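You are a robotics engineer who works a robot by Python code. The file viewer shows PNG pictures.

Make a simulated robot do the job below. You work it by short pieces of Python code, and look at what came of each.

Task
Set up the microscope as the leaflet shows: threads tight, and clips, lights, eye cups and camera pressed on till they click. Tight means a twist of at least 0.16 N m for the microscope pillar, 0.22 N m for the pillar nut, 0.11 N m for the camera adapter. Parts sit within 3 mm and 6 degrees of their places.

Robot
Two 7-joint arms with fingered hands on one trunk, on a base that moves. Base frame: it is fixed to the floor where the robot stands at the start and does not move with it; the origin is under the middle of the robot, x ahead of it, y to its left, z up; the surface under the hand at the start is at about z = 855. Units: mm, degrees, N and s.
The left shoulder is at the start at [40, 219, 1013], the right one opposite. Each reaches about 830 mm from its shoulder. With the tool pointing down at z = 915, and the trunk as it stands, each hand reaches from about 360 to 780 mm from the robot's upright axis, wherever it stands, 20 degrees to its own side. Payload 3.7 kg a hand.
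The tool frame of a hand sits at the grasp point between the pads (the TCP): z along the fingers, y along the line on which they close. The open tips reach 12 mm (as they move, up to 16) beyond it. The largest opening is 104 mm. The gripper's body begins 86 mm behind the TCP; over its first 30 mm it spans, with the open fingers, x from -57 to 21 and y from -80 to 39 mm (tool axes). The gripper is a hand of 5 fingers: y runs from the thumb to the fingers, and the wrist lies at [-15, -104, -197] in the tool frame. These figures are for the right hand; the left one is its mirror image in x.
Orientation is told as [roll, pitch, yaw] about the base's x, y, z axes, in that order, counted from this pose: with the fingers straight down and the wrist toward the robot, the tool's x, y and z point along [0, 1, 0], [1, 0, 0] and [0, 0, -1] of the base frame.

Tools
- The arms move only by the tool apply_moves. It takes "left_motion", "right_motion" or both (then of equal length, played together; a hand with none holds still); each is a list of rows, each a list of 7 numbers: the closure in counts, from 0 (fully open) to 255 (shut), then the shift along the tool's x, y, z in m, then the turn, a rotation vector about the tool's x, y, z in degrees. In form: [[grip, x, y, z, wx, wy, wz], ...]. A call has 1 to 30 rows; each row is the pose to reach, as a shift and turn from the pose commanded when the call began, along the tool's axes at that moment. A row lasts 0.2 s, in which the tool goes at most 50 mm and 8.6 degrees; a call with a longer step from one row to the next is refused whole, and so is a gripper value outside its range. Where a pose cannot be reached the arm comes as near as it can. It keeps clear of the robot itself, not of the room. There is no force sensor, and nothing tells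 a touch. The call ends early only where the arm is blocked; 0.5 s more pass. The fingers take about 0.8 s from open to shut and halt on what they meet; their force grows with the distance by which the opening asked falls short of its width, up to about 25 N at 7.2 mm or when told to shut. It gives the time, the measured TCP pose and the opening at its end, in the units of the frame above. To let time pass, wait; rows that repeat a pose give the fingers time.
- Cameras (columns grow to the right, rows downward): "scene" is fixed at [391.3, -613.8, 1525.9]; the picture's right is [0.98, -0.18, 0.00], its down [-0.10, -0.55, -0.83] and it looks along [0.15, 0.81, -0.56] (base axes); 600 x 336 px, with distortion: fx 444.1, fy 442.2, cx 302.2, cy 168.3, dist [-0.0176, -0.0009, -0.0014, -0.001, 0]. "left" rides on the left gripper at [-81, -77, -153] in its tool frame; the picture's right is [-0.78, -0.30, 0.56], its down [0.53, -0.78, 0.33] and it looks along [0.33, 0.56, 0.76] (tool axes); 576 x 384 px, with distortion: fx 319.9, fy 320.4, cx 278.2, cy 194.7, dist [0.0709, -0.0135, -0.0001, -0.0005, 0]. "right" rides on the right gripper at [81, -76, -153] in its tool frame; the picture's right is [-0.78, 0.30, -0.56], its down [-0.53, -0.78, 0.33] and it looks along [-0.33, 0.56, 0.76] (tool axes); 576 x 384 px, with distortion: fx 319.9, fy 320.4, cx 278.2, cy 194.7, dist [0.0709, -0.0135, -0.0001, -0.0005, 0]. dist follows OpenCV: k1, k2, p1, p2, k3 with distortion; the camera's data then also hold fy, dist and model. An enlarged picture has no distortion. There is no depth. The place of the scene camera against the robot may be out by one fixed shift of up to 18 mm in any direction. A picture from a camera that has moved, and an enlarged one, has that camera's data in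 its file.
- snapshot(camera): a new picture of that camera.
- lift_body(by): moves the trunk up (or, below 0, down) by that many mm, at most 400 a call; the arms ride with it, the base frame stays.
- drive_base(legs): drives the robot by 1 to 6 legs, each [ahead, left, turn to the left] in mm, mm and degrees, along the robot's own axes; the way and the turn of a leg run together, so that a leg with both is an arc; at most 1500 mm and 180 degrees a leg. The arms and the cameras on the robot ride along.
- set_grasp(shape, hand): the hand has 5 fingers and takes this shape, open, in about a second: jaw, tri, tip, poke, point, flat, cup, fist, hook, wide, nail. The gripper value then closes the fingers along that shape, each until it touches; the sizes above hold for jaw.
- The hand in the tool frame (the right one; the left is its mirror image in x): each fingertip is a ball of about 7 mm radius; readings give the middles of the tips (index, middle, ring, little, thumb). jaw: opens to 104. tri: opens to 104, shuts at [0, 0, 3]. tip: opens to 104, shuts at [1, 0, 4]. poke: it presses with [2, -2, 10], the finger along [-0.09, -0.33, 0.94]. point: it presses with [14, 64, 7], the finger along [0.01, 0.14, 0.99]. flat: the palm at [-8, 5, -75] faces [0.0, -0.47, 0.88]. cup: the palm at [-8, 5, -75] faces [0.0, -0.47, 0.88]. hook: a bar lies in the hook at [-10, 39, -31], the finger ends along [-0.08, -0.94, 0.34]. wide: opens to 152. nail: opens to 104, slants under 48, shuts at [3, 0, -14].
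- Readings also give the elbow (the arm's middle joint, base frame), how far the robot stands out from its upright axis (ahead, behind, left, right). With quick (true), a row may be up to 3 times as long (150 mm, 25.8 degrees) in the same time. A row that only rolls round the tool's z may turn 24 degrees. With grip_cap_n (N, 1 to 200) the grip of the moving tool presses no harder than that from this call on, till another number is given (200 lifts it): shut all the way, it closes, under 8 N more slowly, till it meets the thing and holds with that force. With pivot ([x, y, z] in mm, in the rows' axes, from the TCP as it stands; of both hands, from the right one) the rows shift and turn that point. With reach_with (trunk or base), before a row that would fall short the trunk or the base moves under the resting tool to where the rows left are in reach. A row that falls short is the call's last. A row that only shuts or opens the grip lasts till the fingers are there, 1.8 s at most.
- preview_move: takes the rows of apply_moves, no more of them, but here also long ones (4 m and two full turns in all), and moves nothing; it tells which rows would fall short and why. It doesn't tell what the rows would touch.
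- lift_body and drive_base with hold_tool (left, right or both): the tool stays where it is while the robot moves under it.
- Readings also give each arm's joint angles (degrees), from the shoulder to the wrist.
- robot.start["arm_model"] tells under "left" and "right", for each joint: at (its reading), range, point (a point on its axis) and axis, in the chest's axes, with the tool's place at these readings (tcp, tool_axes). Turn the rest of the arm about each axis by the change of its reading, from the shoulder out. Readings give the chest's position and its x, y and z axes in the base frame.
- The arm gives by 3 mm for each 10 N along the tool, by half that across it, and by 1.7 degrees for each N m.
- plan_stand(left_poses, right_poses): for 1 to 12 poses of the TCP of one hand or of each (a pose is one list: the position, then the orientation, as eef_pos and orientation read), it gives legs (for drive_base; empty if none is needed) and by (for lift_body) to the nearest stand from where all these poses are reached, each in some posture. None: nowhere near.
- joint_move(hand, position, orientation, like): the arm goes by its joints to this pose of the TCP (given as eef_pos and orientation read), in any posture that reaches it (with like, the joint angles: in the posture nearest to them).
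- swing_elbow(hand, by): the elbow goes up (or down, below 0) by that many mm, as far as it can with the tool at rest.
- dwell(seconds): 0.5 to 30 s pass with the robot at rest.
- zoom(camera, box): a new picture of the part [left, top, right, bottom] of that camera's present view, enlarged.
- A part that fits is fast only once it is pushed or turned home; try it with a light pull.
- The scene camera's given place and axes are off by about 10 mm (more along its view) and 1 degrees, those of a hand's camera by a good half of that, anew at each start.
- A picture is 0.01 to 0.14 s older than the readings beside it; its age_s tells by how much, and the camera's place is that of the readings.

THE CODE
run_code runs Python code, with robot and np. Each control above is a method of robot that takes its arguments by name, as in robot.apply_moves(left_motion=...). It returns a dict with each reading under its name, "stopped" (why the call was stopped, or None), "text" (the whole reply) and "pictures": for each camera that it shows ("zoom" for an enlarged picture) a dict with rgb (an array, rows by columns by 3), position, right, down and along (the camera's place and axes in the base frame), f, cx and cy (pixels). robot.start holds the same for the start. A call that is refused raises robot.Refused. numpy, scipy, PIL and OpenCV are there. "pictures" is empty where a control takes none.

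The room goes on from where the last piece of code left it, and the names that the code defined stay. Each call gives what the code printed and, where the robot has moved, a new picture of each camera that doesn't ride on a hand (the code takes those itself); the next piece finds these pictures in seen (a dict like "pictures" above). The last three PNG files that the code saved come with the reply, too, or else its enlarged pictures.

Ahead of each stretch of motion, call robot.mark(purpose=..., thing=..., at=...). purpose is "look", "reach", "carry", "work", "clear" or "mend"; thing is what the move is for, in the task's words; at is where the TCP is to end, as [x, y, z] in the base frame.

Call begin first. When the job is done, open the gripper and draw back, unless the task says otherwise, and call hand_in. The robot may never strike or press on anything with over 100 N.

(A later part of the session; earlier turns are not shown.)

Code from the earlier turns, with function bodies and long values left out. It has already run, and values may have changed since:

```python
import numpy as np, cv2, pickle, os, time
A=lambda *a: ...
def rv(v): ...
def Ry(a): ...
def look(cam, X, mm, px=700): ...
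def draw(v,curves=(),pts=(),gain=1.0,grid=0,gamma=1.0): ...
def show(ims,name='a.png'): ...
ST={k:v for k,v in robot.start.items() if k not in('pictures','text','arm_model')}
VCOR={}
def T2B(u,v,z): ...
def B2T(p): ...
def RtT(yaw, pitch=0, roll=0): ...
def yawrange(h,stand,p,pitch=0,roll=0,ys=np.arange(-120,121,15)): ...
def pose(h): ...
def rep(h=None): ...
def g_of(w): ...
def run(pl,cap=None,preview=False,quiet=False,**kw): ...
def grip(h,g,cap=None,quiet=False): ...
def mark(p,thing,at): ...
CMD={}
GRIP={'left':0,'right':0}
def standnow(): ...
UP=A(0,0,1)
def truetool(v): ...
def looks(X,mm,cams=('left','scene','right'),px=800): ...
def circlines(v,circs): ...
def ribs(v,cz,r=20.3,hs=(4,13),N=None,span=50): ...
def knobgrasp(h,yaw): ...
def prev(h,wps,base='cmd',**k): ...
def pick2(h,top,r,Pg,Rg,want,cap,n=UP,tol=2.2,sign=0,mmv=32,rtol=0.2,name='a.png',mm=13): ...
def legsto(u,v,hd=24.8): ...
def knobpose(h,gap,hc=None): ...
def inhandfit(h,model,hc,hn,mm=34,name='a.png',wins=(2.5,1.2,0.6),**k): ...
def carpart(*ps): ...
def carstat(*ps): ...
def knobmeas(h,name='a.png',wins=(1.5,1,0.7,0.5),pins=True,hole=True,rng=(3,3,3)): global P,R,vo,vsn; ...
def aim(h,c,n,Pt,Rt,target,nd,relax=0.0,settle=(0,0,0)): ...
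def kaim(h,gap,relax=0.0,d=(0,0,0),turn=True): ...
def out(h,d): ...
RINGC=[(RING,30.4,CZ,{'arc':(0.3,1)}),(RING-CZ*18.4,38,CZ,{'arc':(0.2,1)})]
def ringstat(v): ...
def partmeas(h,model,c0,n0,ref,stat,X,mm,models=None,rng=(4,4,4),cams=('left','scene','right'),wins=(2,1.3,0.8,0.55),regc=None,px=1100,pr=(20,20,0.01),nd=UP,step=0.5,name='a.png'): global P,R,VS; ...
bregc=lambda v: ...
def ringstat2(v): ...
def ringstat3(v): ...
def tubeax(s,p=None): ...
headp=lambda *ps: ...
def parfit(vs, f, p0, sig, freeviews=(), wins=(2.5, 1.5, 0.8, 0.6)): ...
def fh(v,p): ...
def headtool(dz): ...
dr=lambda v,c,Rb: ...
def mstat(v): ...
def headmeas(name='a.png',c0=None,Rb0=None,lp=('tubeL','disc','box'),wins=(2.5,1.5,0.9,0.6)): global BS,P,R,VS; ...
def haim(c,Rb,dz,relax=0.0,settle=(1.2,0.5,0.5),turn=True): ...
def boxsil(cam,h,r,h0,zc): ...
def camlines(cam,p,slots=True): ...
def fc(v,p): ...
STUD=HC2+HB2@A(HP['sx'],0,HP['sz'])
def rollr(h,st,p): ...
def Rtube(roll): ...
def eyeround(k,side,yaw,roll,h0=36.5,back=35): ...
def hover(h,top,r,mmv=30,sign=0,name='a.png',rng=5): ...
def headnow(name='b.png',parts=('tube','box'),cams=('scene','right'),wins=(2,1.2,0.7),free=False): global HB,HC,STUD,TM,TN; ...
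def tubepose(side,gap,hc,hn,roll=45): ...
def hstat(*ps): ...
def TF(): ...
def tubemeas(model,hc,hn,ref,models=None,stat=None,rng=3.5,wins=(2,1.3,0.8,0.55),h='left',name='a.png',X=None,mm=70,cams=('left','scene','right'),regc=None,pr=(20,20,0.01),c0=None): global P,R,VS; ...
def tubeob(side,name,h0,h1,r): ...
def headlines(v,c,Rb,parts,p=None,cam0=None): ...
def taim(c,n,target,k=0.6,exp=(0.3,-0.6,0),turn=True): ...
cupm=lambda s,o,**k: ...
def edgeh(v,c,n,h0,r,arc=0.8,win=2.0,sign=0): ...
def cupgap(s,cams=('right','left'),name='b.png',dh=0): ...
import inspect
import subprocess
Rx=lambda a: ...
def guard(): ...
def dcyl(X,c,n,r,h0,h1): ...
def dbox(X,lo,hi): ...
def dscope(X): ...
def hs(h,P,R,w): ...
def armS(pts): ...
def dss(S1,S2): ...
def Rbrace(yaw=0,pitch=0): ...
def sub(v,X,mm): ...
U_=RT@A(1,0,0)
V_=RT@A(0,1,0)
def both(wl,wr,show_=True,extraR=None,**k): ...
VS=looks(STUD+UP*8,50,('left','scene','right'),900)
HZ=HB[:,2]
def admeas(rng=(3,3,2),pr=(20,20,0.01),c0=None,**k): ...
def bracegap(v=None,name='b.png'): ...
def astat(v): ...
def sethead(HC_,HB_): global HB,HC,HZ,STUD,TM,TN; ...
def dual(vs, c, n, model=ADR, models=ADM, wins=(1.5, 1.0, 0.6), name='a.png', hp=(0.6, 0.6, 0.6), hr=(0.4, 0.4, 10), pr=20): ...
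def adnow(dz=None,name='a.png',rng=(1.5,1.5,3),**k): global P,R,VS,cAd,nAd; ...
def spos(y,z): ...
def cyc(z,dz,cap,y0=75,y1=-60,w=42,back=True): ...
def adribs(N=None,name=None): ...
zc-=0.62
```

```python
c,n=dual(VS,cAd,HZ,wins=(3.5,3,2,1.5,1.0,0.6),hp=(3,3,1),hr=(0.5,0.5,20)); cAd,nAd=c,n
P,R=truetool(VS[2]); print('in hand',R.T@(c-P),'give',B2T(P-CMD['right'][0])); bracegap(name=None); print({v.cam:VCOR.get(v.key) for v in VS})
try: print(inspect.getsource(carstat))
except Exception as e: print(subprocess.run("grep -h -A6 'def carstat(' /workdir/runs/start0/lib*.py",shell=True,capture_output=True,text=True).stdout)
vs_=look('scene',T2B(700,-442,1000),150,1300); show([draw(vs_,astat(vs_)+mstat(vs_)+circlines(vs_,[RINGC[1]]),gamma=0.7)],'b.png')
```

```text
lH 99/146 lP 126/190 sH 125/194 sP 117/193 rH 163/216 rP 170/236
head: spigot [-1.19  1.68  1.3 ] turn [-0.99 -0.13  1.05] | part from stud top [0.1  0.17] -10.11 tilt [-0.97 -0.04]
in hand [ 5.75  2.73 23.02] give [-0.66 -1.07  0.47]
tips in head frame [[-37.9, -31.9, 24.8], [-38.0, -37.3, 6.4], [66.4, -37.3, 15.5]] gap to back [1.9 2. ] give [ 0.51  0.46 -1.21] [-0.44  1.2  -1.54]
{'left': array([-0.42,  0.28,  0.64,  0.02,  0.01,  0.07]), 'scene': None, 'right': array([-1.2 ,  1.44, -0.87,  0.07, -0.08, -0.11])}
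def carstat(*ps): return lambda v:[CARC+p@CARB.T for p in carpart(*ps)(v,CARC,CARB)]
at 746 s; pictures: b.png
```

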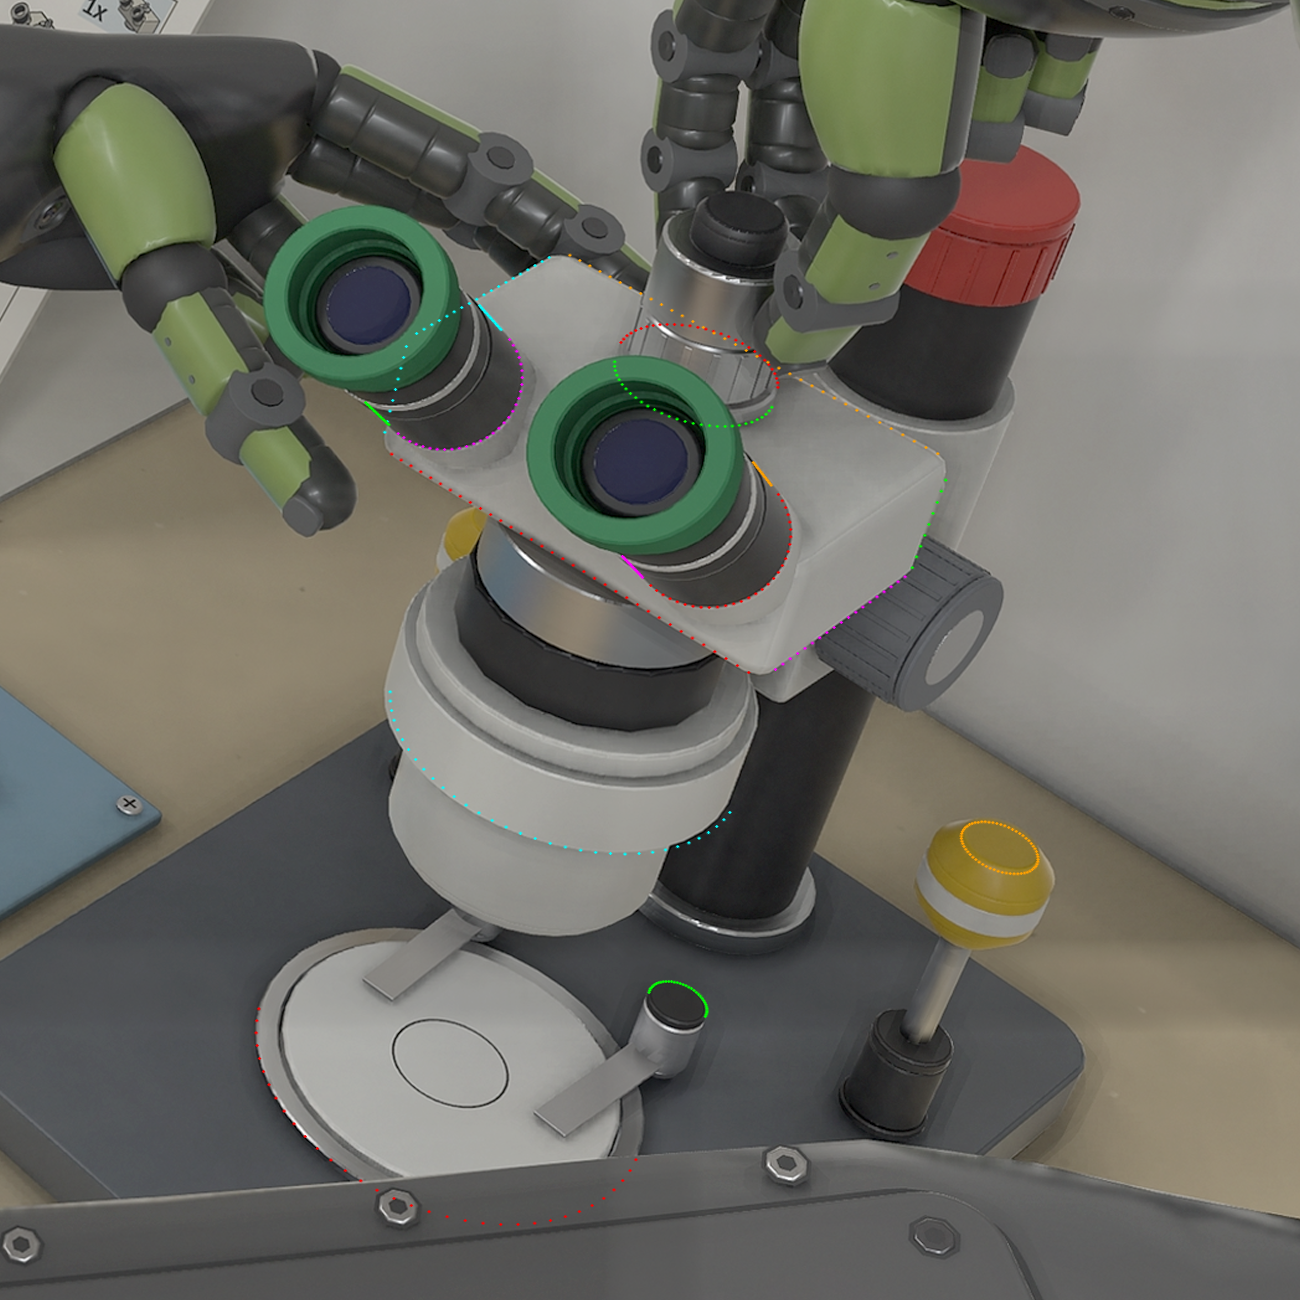

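```python
Pc_,Rc_=CMD['right']; xd=Rc_[:,0]
t1=Pc_+xd*2.0
tg=spos(68,zc)+V_*1.6
mark('work','camera adapter',tg)
run({'right':(CMD['right'],[(t1,Rc_,255),(t1,Rc_,g_of(42)),(0.5*(t1+tg),RtT(59),g_of(42)),(tg+0.1*(t1-tg),RtT(66),g_of(42)),(tg,RtT(68),g_of(42))])})
VS=looks(STUD+UP*2,58,('left','scene','right'),1100)
def adfit(name='a.png'):
    global cAd,nAd,P,R,VS
    VS=looks(STUD+UP*2,58,('left','scene','right'),1100)
    cAd,nAd=dual(VS,STUD-HZ*10.1,HZ,wins=(3.5,3,2,1.5,1.0,0.6),hp=(3,3,1),hr=(1,1,20),name=name)
    P,R=truetool(VS[2]); print('in hand',R.T@(cAd-P),'give',B2T(P-CMD['right'][0]),B2T(pose('right')[0]-CMD['right'][0])); bracegap(name=None)
adfit(); adribs(N=18)
```

```text
right T [ 686.29 -442.26 1113.6 ] [ 0.    0.   68.05] w 41.6 q [102.  37. -88.  71. 116. -71. -35.] elb [ 409. -686. 1252.] t 748.2
   off from aim (table axes) [ 0.57 -0.16  0.12] [0.   0.   0.05]
   lH 105/140 lP 119/184 sH 109/184 sP 145/213 rH 175/248 rP 184/243
head: spigot [-0.55  1.76  0.67] turn [0.05 0.25 1.69] | part from stud top [0.04 0.13] -10.03 tilt [-0.93 -0.35]
in hand [ 2.73  2.07 23.84] give [-1.1  -0.66  0.61] [ 0.57 -0.16  0.12]
tips in head frame [[-37.3, -32.6, 25.5], [-37.6, -37.7, 7.0], [66.9, -38.8, 15.3]] gap to back [1.3 1.6] give [ 0.3   1.19 -0.85] [-0.68  1.64 -1.14]
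ribs [(18, np.float64(0.33), np.float64(0.3)), (18, np.float64(0.25), np.float64(13.9))]
at 748 s; pictures: scene
```

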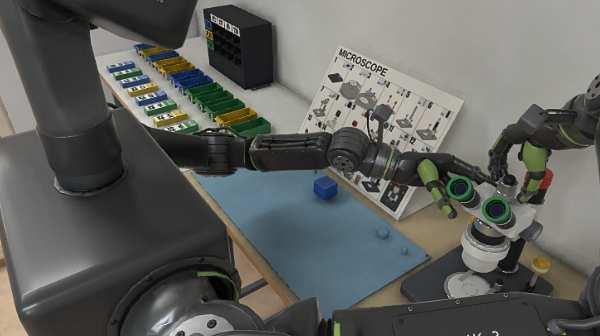

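```python
Pc_,Rc_=CMD['right']
t1=Pc_+Rc_@A(3.6,0.3,0)
ax=t1+Rc_@A(-0.9,1.8,0)
def about(P_,R_,a): 
    Q=rv(UP*a); return ax+Q@(P_-ax),Q@R_
mark('work','camera adapter',t1)
run({'right':(CMD['right'],[(t1,Rc_,g_of(42)),(t1,Rc_,255)]+[about(t1,Rc_,a)+(255,) for a in(-4,-9,-12)])},cap=16)
print(ST['right_fingertips'])
adfit(); adribs(N=18,name='c.png')
```

```text
right T [ 682.45 -439.6  1114.4 ] [ 0.3  -0.1  56.35] w 19.2 q [105.  40. -92.  79. 111. -64. -19.] elb [ 400. -702. 1260.] t 750.2
   off from aim (table axes) [0.2  0.53 0.92] [0.25 0.19 0.35]
[[9.0, 16.6, 3.9], [-8.8, 18.2, 4.4], [-24.7, -7.3, -61.9], [-36.2, -6.6, -67.5], [-1.7, -17.1, 3.2]]
   lH 103/147 lP 114/165 sH 125/189 sP 113/169 rH 166/217 rP 170/235
head: spigot [-0.53  1.9   0.86] turn [0.11 0.3  0.21] | part from stud top [0.16 0.27] -10.18 tilt [-0.93 -0.45]
in hand [-2.06  1.61 23.76] give [-1.71  0.02  0.56] [0.2  0.53 0.92]
tips in head frame [[-38.6, -33.8, 24.0], [-36.6, -38.2, 6.5], [67.8, -36.7, 14.8]] gap to back [2.6 0.6] give [ 0.38  0.8  -1.11] [-0.59  1.6  -1.34]
ribs [(18, np.float64(0.31), np.float64(16.4)), (18, np.float64(0.26), np.float64(11.5))]
at 750 s; pictures: scene, c.png
```

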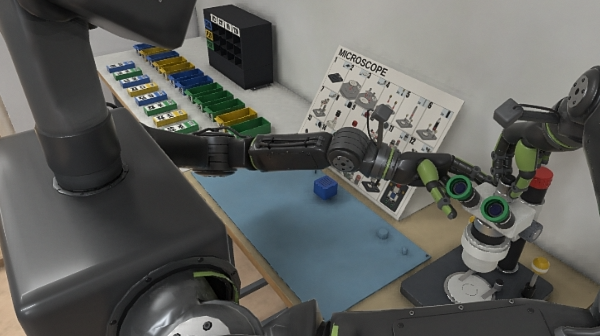

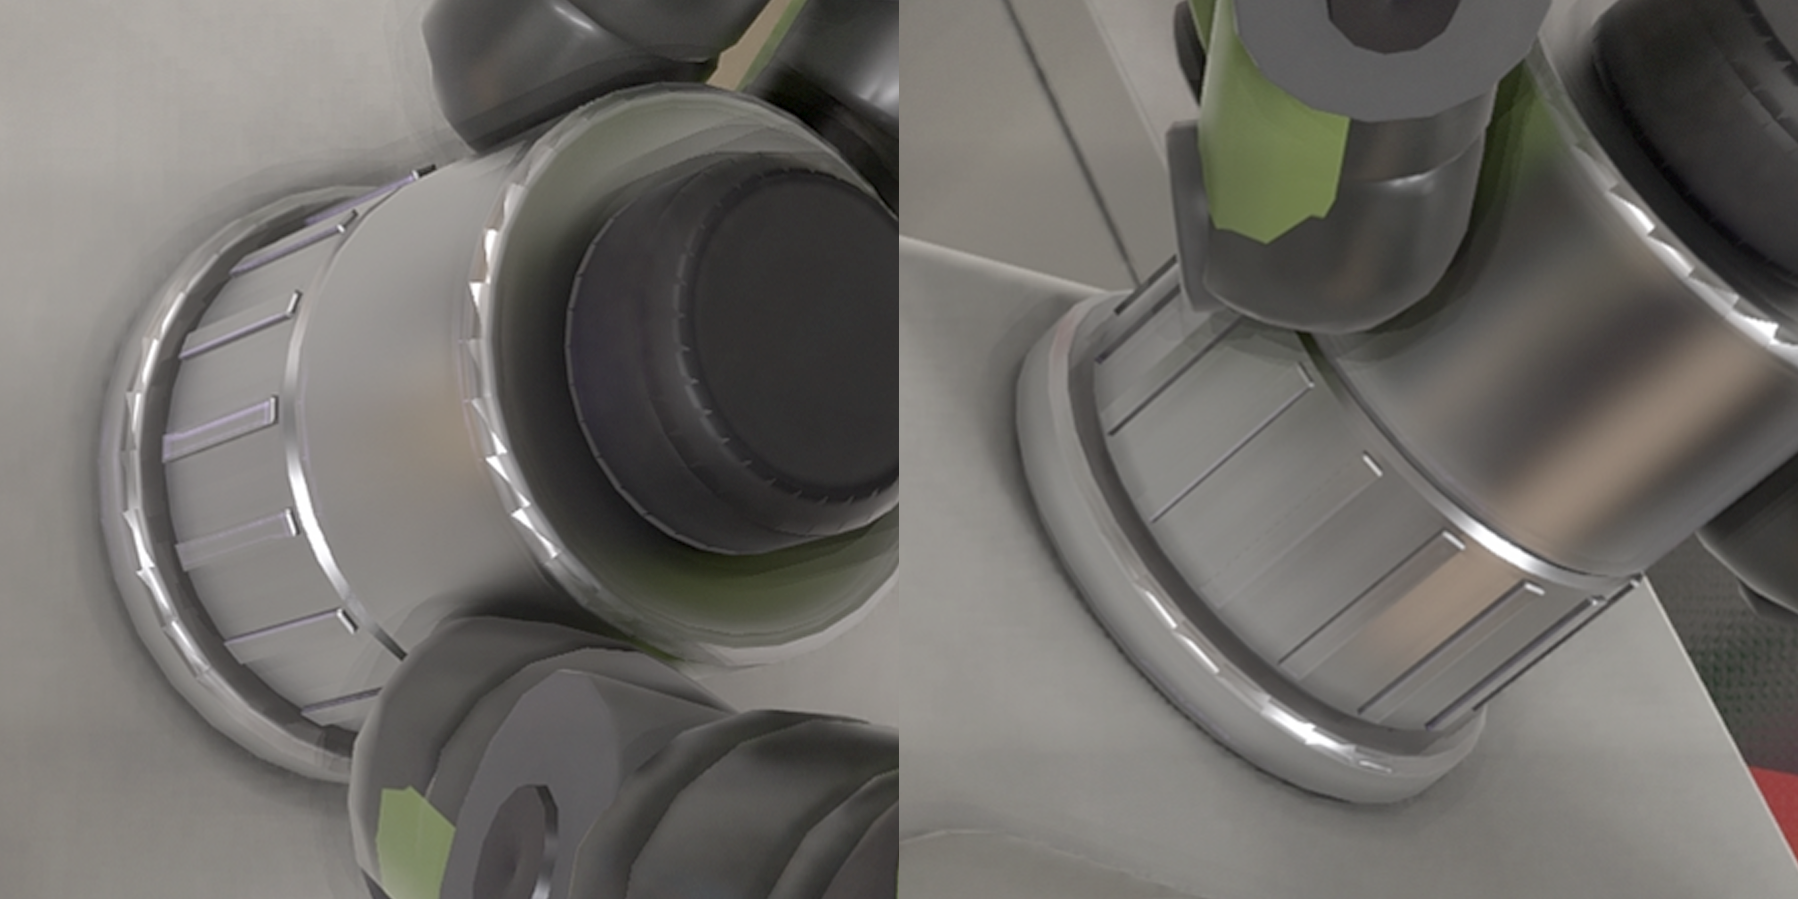

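```python
print(ST['left_fingertips'],ST['left_grip_width'])
Pc_,Rc_=CMD['right']
ps=[]
for k,a in((0.35,-3.5),(0.75,-7.5),(1,-10)):
    p_,r_=about(Pc_,Rc_,a); ps.append((p_-V_*2.2*k,r_,255))
mark('work','camera adapter',ps[-1][0])
run({'right':(CMD['right'],ps)},cap=16)
print(ST['right_fingertips'],ST['left_fingertips'],ST['left_grip_width'])
adfit(); adribs(N=18,name='c.png')
```

```text
[[-8.6, 53.6, 3.7], [9.4, 51.4, 3.9], [24.6, -7.8, -54.8], [37.3, -8.5, -61.5], [-0.3, -52.9, 2.8]] 91.0
right T [ 681.78 -441.27 1114.2 ] [ 0.3   0.   46.15] w 19.1 q [107.  42. -94.  84. 105. -61.  -4.] elb [ 389. -708. 1266.] t 751.3
   off from aim (table axes) [-0.32  0.73  0.72] [0.21 0.22 0.15]
[[9.0, 16.6, 3.9], [-9.2, 17.3, 4.0], [-25.1, -5.3, -64.9], [-37.1, -5.9, -70.9], [-1.7, -17.1, 3.2]] [[-8.3, 54.4, 4.1], [8.4, 52.7, 4.4], [24.6, -7.8, -54.8], [37.3, -8.5, -61.5], [-0.3, -52.9, 2.8]] 91.7
   lH 106/147 lP 119/178 sH 121/187 sP 97/150 rH 174/219 rP 163/235
head: spigot [-0.14  1.79  0.68] turn [ 0.19  0.35 -2.8 ] | part from stud top [0.13 0.09] -10.2 tilt [-1.01 -0.05]
in hand [-1.66  1.5  23.67] give [-0.84  1.13  0.26] [-0.32  0.73  0.72]
tips in head frame [[-37.9, -36.5, 23.9], [-36.2, -40.4, 7.6], [69.3, -34.1, 15.0]] gap to back [1.9 0.2] give [ 1.13  1.36 -1.02] [ 1.32  2.15 -0.54]
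ribs [(18, np.float64(0.33), np.float64(6.6)), (18, np.float64(0.23), np.float64(2.1))]
at 751 s; pictures: scene, c.png
```

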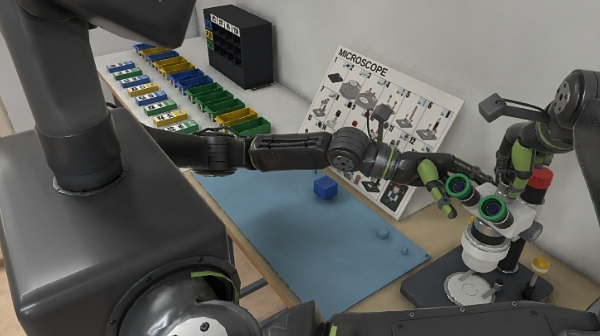

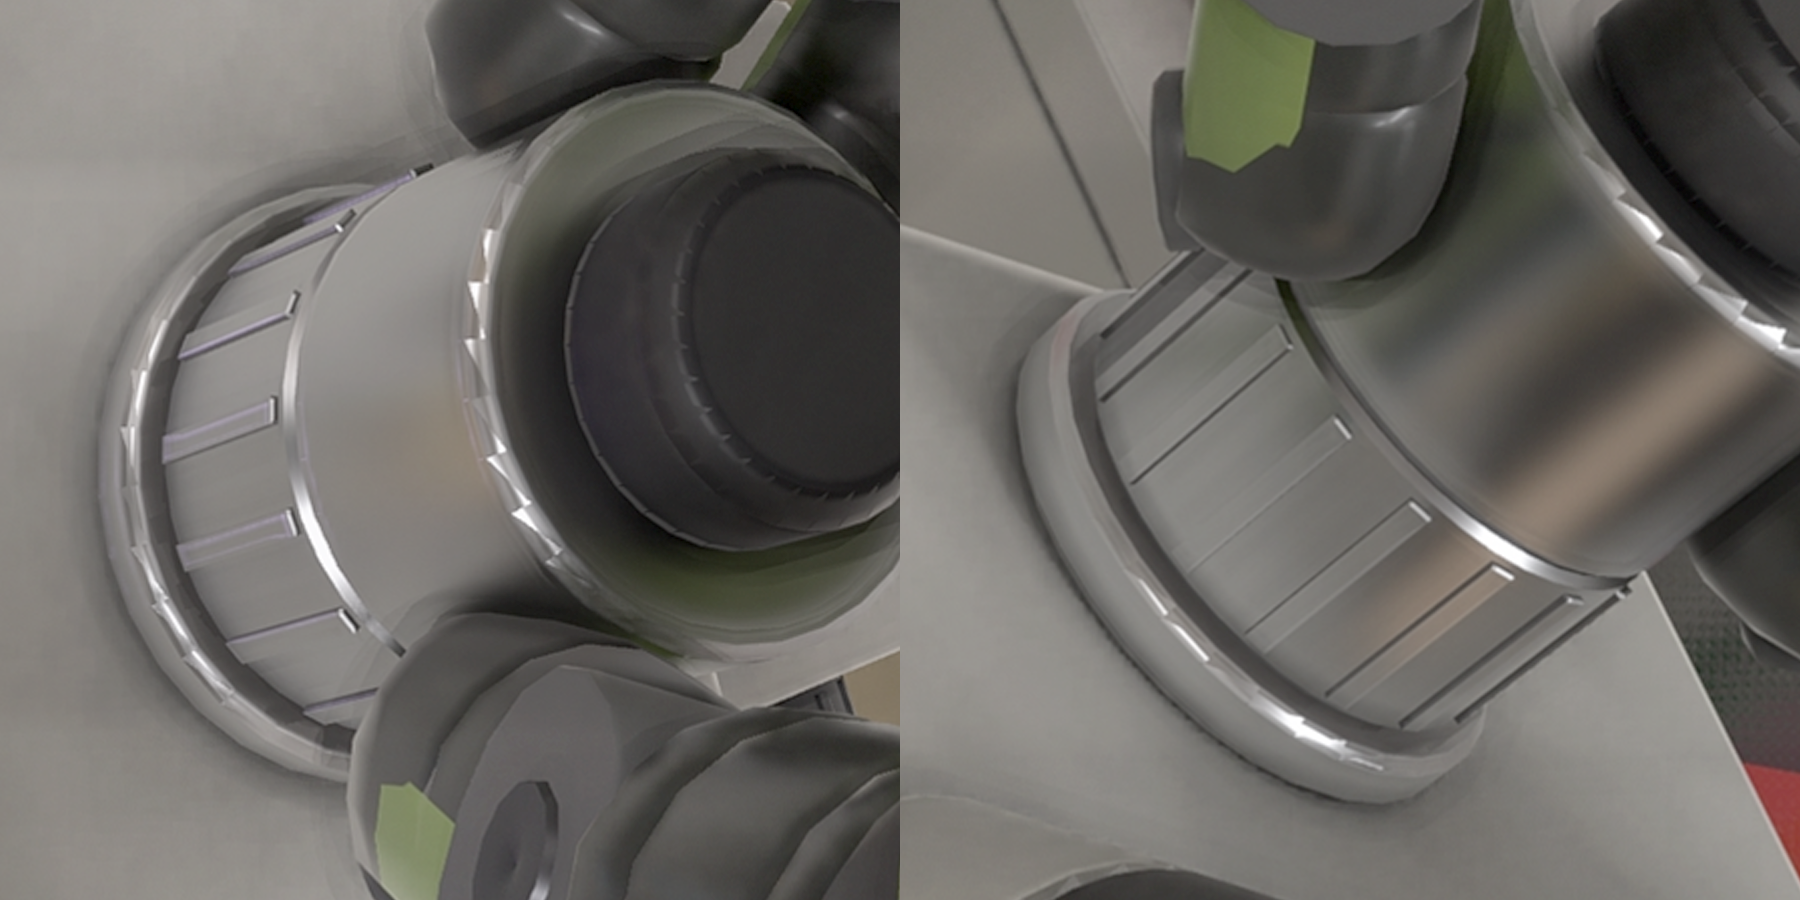

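```python
def twist(a,cap,shift=A(0,0,0.),lsh=None):
    global ax
    Pc_,Rc_=CMD['right']; ax=Pc_+Rc_@A(-1.7,1.5,0); n=int(np.ceil(abs(a)/6.5))+1; ks=np.interp(np.arange(1,n+1),[0,1,n-1,n],[0,0.7/n,1-0.7/n,1]) if n>2 else [0.6,1]
    ps=[(about(Pc_,Rc_,a*k)[0]+shift*k,about(Pc_,Rc_,a*k)[1],255) for k in ks]; pl={'right':(CMD['right'],ps)}
    if lsh is not None: pl['left']=(CMD['left'],[(CMD['left'][0]+lsh*k,CMD['left'][1],GRIP['left']) for k in ks])
    mark('work','camera adapter',ps[-1][0]); run(pl,cap=cap)
    print([ST['right_fingertips'][i] for i in(0,1,4)],ST['left_fingertips'][:2]); adfit(); adribs(N=18,name='c.png')
twist(-18,16)
```

```text
right T [ 682.62 -440.67 1115.1 ] [-0.1  -0.3  28.55] w 18.2 q [ 113.   42. -102.   91.   93.  -59.   23.] elb [ 384. -707. 1288.] t 752.6
   off from aim (table axes) [0.37 0.64 1.62] [ 0.05 -0.31  0.55]
[[9.0, 16.6, 3.9], [-9.2, 17.3, 4.0], [-2.4, -18.4, 2.8]] [[-9.1, 51.9, 4.0], [9.0, 52.0, 3.3]]
   lH 111/152 lP 130/179 sH 122/190 sP 83/137 rH 151/198 rP 161/240
head: spigot [-0.68  2.07  0.78] turn [ 0.26  0.24 -3.72] | part from stud top [0.18 0.54] -10.33 tilt [-0.75 -1.01]
in hand [-1.06  1.07 24.12] give [-0.96  1.36  0.68] [0.37 0.64 1.62]
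tips in head frame [[-36.0, -36.3, 24.2], [-36.0, -41.6, 6.9], [68.6, -32.5, 14.7]] gap to back [0.1 0. ] give [ 1.76  0.99 -1.28] [ 1.88  1.45 -0.84]
ribs [(18, np.float64(0.35), np.float64(16.8)), (18, np.float64(0.23), np.float64(12.7))]
at 753 s; pictures: scene, c.png
```

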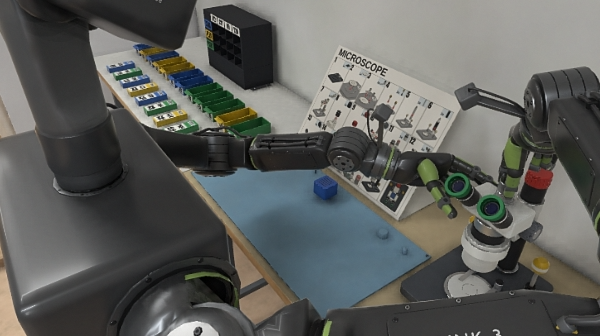

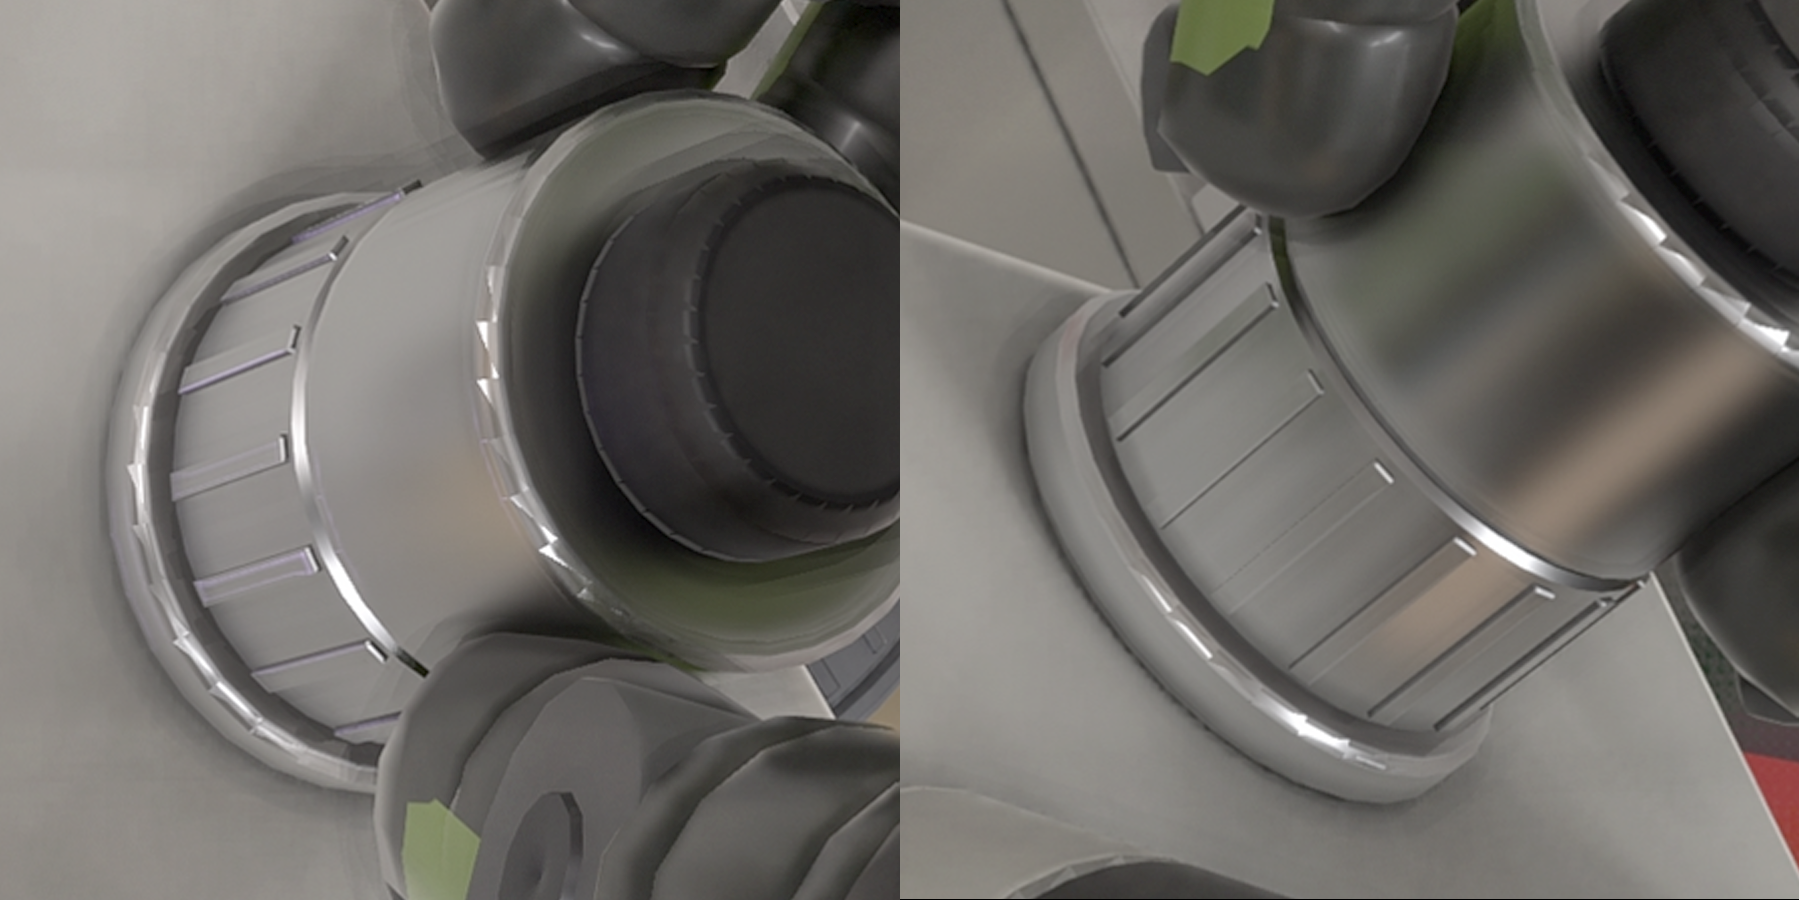

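```python
twist(11,16,shift=V_*0.8)
```

```text
right T [ 683.06 -442.08 1115.1 ] [ 0.1   0.1  39.15] w 18.6 q [110.  42. -98.  87. 100. -60.   6.] elb [ 387. -707. 1276.] t 753.8
   off from aim (table axes) [ 0.93 -1.16  1.62] [0.01 0.14 0.15]
[[9.7, 18.0, 4.4], [-10.2, 14.6, 4.5], [1.6, -17.7, 3.4]] [[-9.1, 51.9, 4.0], [9.0, 52.0, 3.3]]
   lH 117/155 lP 120/185 sH 125/182 sP 94/142 rH 155/202 rP 176/227
head: spigot [-0.67  2.55  0.58] turn [-0.37 -0.22 -4.13] | part from stud top [0.25 0.01] -10.25 tilt [-1.14  0.15]
in hand [ 0.08  1.6  23.9 ] give [-0.62 -0.19  0.47] [ 0.93 -1.16  1.62]
tips in head frame [[-36.4, -36.4, 24.3], [-36.1, -41.9, 7.1], [68.3, -31.9, 15.6]] gap to back [0.4 0.2] give [ 2.15  1.46 -1.39] [ 1.8   1.27 -0.84]
ribs [(18, np.float64(0.35), np.float64(14.5)), (18, np.float64(0.23), np.float64(11.6))]
at 754 s; pictures: scene, c.png
```

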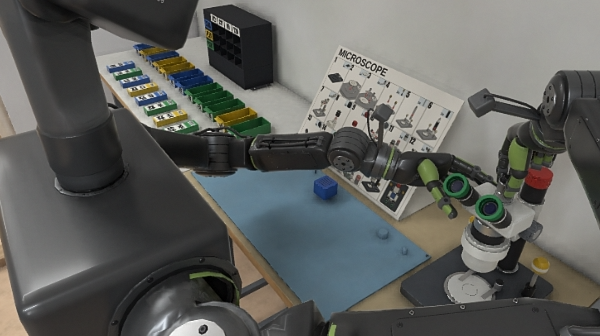

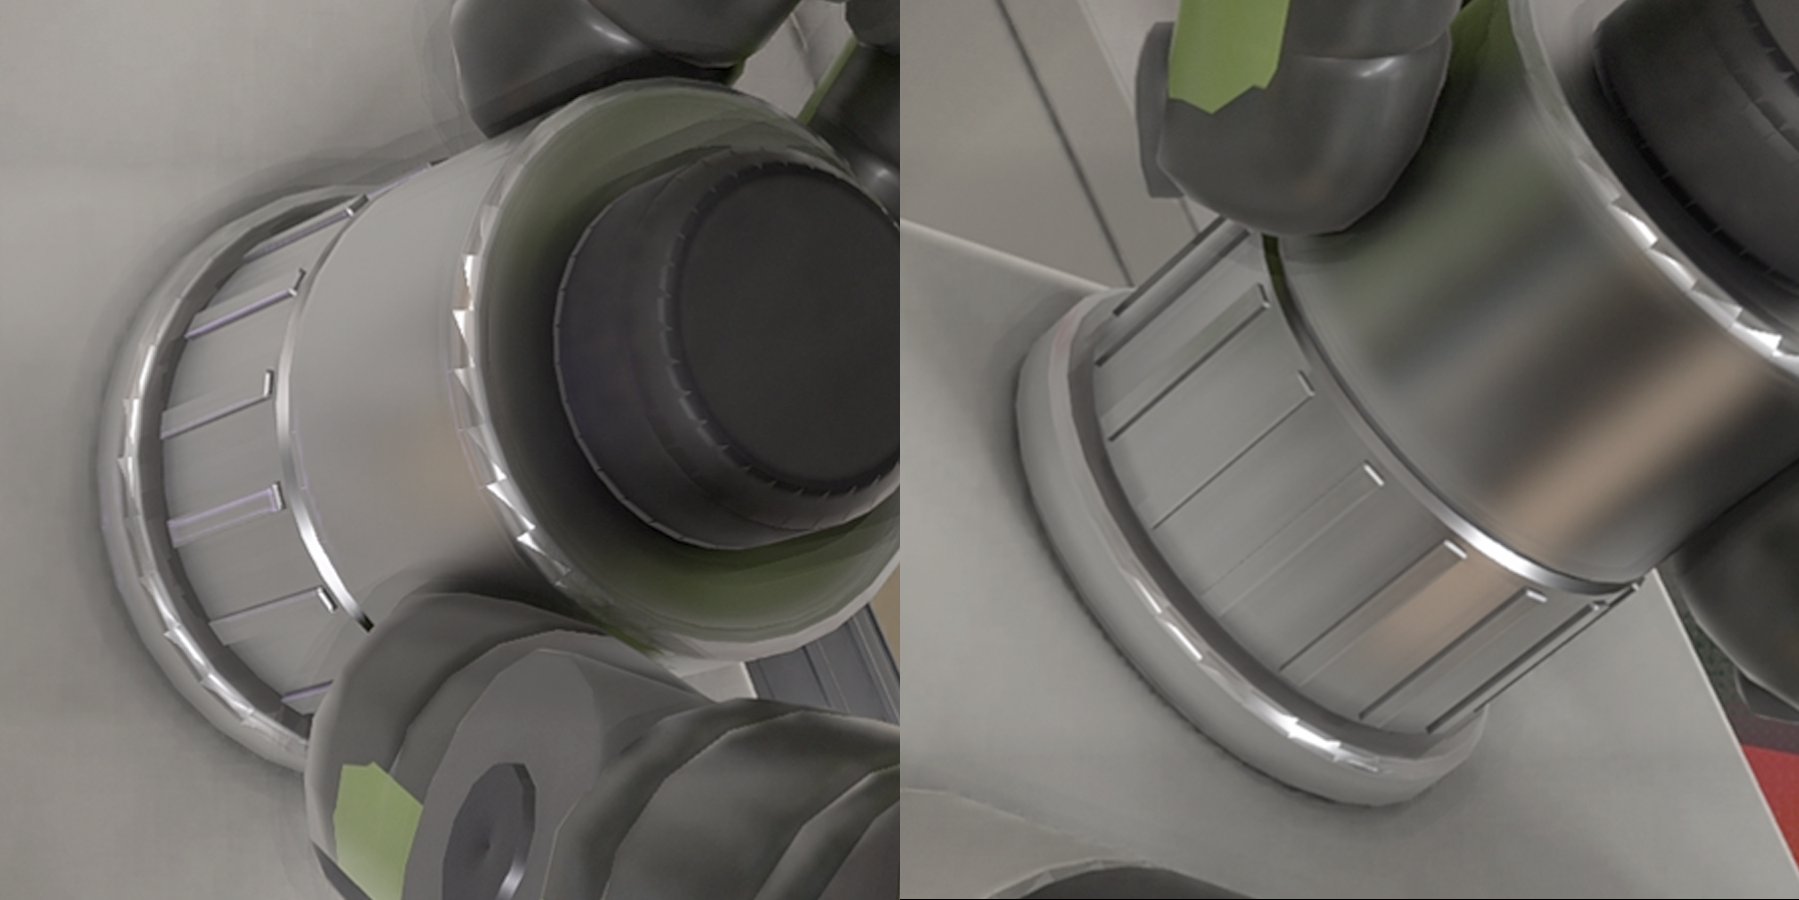

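```python
def nudge(rs,ls,a=0,cap=16):
    global ax
    Pc_,Rc_=CMD['right']; ax=Pc_+Rc_@A(0,1.5,0); ks=[0.3,0.65,0.9,1]
    pl={'right':(CMD['right'],[(about(Pc_,Rc_,a*k)[0]+rs*k,about(Pc_,Rc_,a*k)[1],GRIP['right']) for k in ks]),'left':(CMD['left'],[(CMD['left'][0]+ls*k,CMD['left'][1],GRIP['left']) for k in ks])}
    mark('mend','microscope head',pl['right'][1][-1][0]); run(pl,cap=cap); adfit(); adribs(N=18)
nudge(-V_*3.2,-U_*2.0,a=1)
vs_=look('scene',T2B(700,-442,1000),150,1300); show([draw(vs_,astat(vs_)+mstat(vs_)+circlines(vs_,[RINGC[1]]),gamma=0.7)],'b.png')
```

```text
right T [ 682.22 -442.47 1116.  ] [-0.3  -0.1  40.15] w 18.6 q [110.  42. -97.  87. 101. -60.   5.] elb [ 387. -712. 1273.] t 755.0
   off from aim (table axes) [0.07 1.68 2.52] [-0.17 -0.27  0.15]
left T [ 660.08 -399.37 1069.1 ] [-75.    -0.2    0.25] w 92.0 q [ 54.  22. -58.  98.  40. -31.  97.] elb [ 399.   36. 1026.] t 755.0
   off from aim (table axes) [1.58 1.96 0.06] [ 0.   -0.2   0.25]
   lH 102/152 lP 118/178 sH 131/190 sP 85/143 rH 158/204 rP 176/234
head: spigot [-0.7   1.87  0.31] turn [ 0.16  0.2  -3.11] | part from stud top [0.22 0.17] -10.27 tilt [-1.01 -0.2 ]
in hand [ 0.81  1.61 24.02] give [-0.06  1.85  0.2 ] [0.07 1.68 2.52]
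tips in head frame [[-36.6, -37.2, 24.1], [-35.9, -41.9, 7.8], [68.8, -33.6, 15.7]] gap to back [ 0.6 -0.1] give [ 3.24  1.44 -0.85] [1.58 1.96 0.06]
ribs [(18, np.float64(0.36), np.float64(16.4)), (18, np.float64(0.24), np.float64(12.5))]
at 755 s; pictures: scene, b.png
```

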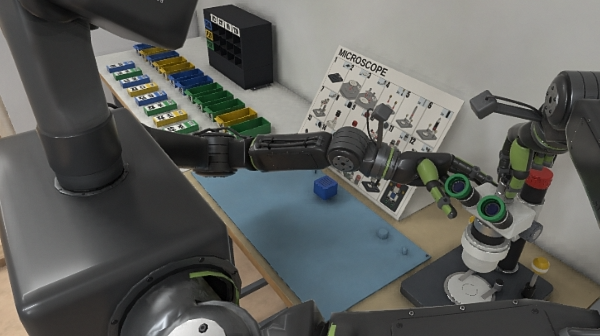

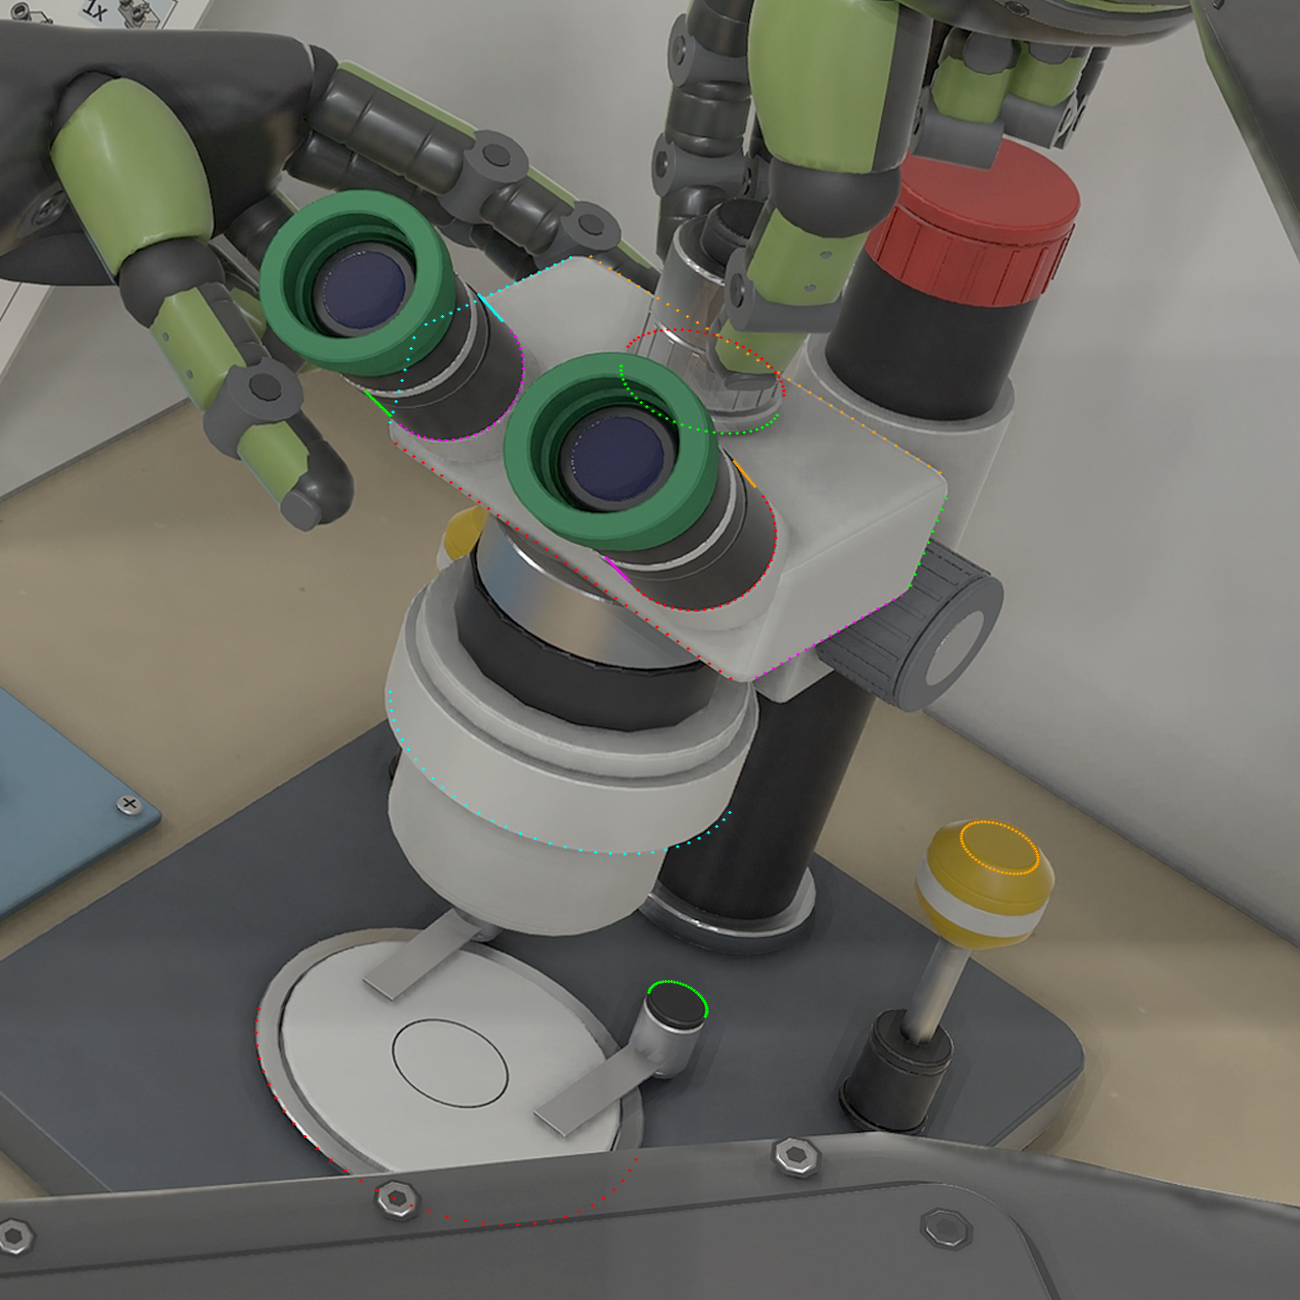

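```python
nudge(V_*2.4,A(0,0,0.),a=3)
```

```text
right T [ 682.89 -442.22 1113.9 ] [ 0.1  -0.1  42.75] w 18.6 q [108.  42. -96.  85. 103. -60.   1.] elb [ 390. -707. 1275.] t 756.3
   off from aim (table axes) [ 0.68 -0.42  0.42] [ 0.14 -0.01 -0.25]
left T [ 659.46 -399.53 1068.6 ] [-75.    -0.2    0.25] w 90.4 q [ 53.  22. -58.  98.  40. -31.  97.] elb [ 398.   33. 1026.] t 756.3
   off from aim (table axes) [ 0.96  1.81 -0.44] [ 0.   -0.2   0.25]
   lH 105/146 lP 119/177 sH 119/192 sP 91/147 rH 151/204 rP 173/233
head: spigot [-1.19  1.61  0.59] turn [ 0.13  0.18 -1.46] | part from stud top [0.16 0.17] -10.26 tilt [-0.88 -0.17]
in hand [ 0.52  1.4  23.95] give [-0.57 -0.14  0.42] [ 0.68 -0.42  0.42]
tips in head frame [[-36.8, -35.6, 24.3], [-36.4, -39.7, 8.2], [68.3, -35.4, 15.3]] gap to back [0.8 0.4] give [ 2.21  1.16 -1.04] [ 0.96  1.81 -0.44]
ribs [(18, np.float64(0.35), np.float64(17.9)), (18, np.float64(0.23), np.float64(13.6))]
at 756 s; pictures: scene
```

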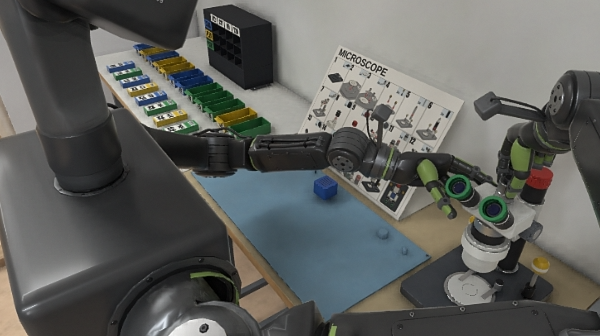

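```python
mark('clear','camera adapter',CMD['right'][0])
grip('right',g_of(44))
adfit(); adribs(N=18)
```

```text
right T [ 682.91 -441.69 1113.6 ] [ 0.1   0.   42.75] w 43.9 q [108.  42. -96.  85. 103. -60.   1.] elb [ 390. -707. 1275.] t 757.8
   tips [[7.8, 30.0, 4.5], [-9.2, 29.5, 4.2], [-25.0, -6.3, -57.9], [-37.9, -7.8, -63.7], [0.5, -30.4, 3.4]]
   lH 101/142 lP 128/187 sH 115/181 sP 99/157 rH 155/210 rP 190/249
head: spigot [-1.47  1.34  0.74] turn [ 0.18  0.2  -0.93] | part from stud top [0.22 0.09] -10.26 tilt [-1.01  0.02]
in hand [-0.06  0.85 23.6 ] give [-0.74  0.42  0.23] [0.71 0.12 0.12]
tips in head frame [[-34.9, -34.8, 24.2], [-36.4, -39.0, 8.1], [68.4, -35.9, 15.3]] gap to back [-1.1  0.4] give [ 1.56  0.74 -0.86] [ 0.46  0.72 -0.74]
ribs [(18, np.float64(0.35), np.float64(18.2)), (18, np.float64(0.24), np.float64(14.0))]
at 758 s; pictures: scene
```

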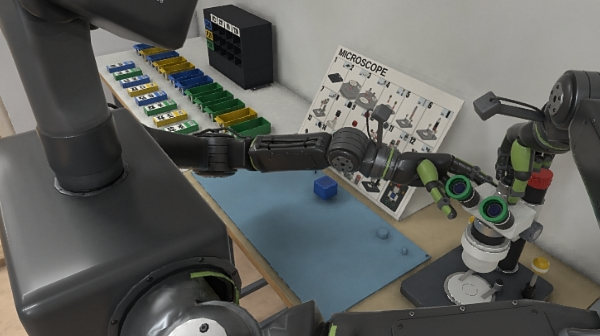

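```python
vc=look('scene',T2B(645,-40,878),48,900)
r_=robot.zoom(camera='scene',box=[350,140,420,215]); z1=r_['pictures']['zoom']['rgb']
show([draw(vc,gamma=0.55),cv2.resize(z1,None,fx=900/z1.shape[0],fy=900/z1.shape[0],interpolation=cv2.INTER_CUBIC)],'b.png')
ims=[]
for nm in['S0','L0','L1','L5','L6','Rr0','R1','R6']:
    v=globals()[nm]; u,s=sub(v,T2B(645,-40,878),48); print(nm,v.img.shape,u.round(0),round(s),B2T(v.p0).round(0))
    if s<u[0]<v.img.shape[1]-s and s<u[1]<v.img.shape[0]-s: ims.append(cv2.resize(((v.img[int(u[1]-s):int(u[1]+s),int(u[0]-s):int(u[0]+s)]/255.)**0.6*255).astype('uint8'),(480,480),interpolation=cv2.INTER_CUBIC))
show(ims,'c.png')
st=standnow()
for du,dv,z in[(0,0,1200),(0,0,1232),(8,-60,1232),(8,-120,1232)]:
    s=(st[0]+du,st[1]+dv,st[2],z); print(du,dv,z,[yawrange('left',s,(683,-440,zz)) for zz in(1150,1180)],yawrange('left',s,(645,-40,885)))
```

```text
S0 (1832, 2316, 3) [794. 921.] 119 [  97. -721. 1526.]
L0 (1505, 2222, 3) [1618.  353.] 114 [ 388.  170. 1300.]
L1 (1504, 1728, 3) [917. 692.] 125 [ 398.  -84. 1296.]
L5 (1505, 2222, 3) [ 991. 1296.] 161 [ 431. -227. 1129.]
L6 (1505, 2222, 3) [1196.  256.] 147 [ 330.   63. 1131.]
Rr0 (1503, 1564, 3) [337. 386.] 125 [ 366.  -38. 1278.]
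R1 (1178, 1564, 3) [-328.  252.] 122 [ 469. -285. 1277.]
R6 (1505, 2222, 3) [721. 587.] 138 [ 403.  -91. 1245.]
0 0 1200 ['...#####0#.......', '...#####0........'] ########0########
0 0 1232 ['...#####0#.......', '...#####0#.......'] ########0########
8 -60 1232 ['.#######0###.....', '..######0###.....'] ########0########
8 -120 1232 ['.#######0#####...', '.#######0####....'] .#######0########
at 758 s; pictures: none, as the robot has not moved
```

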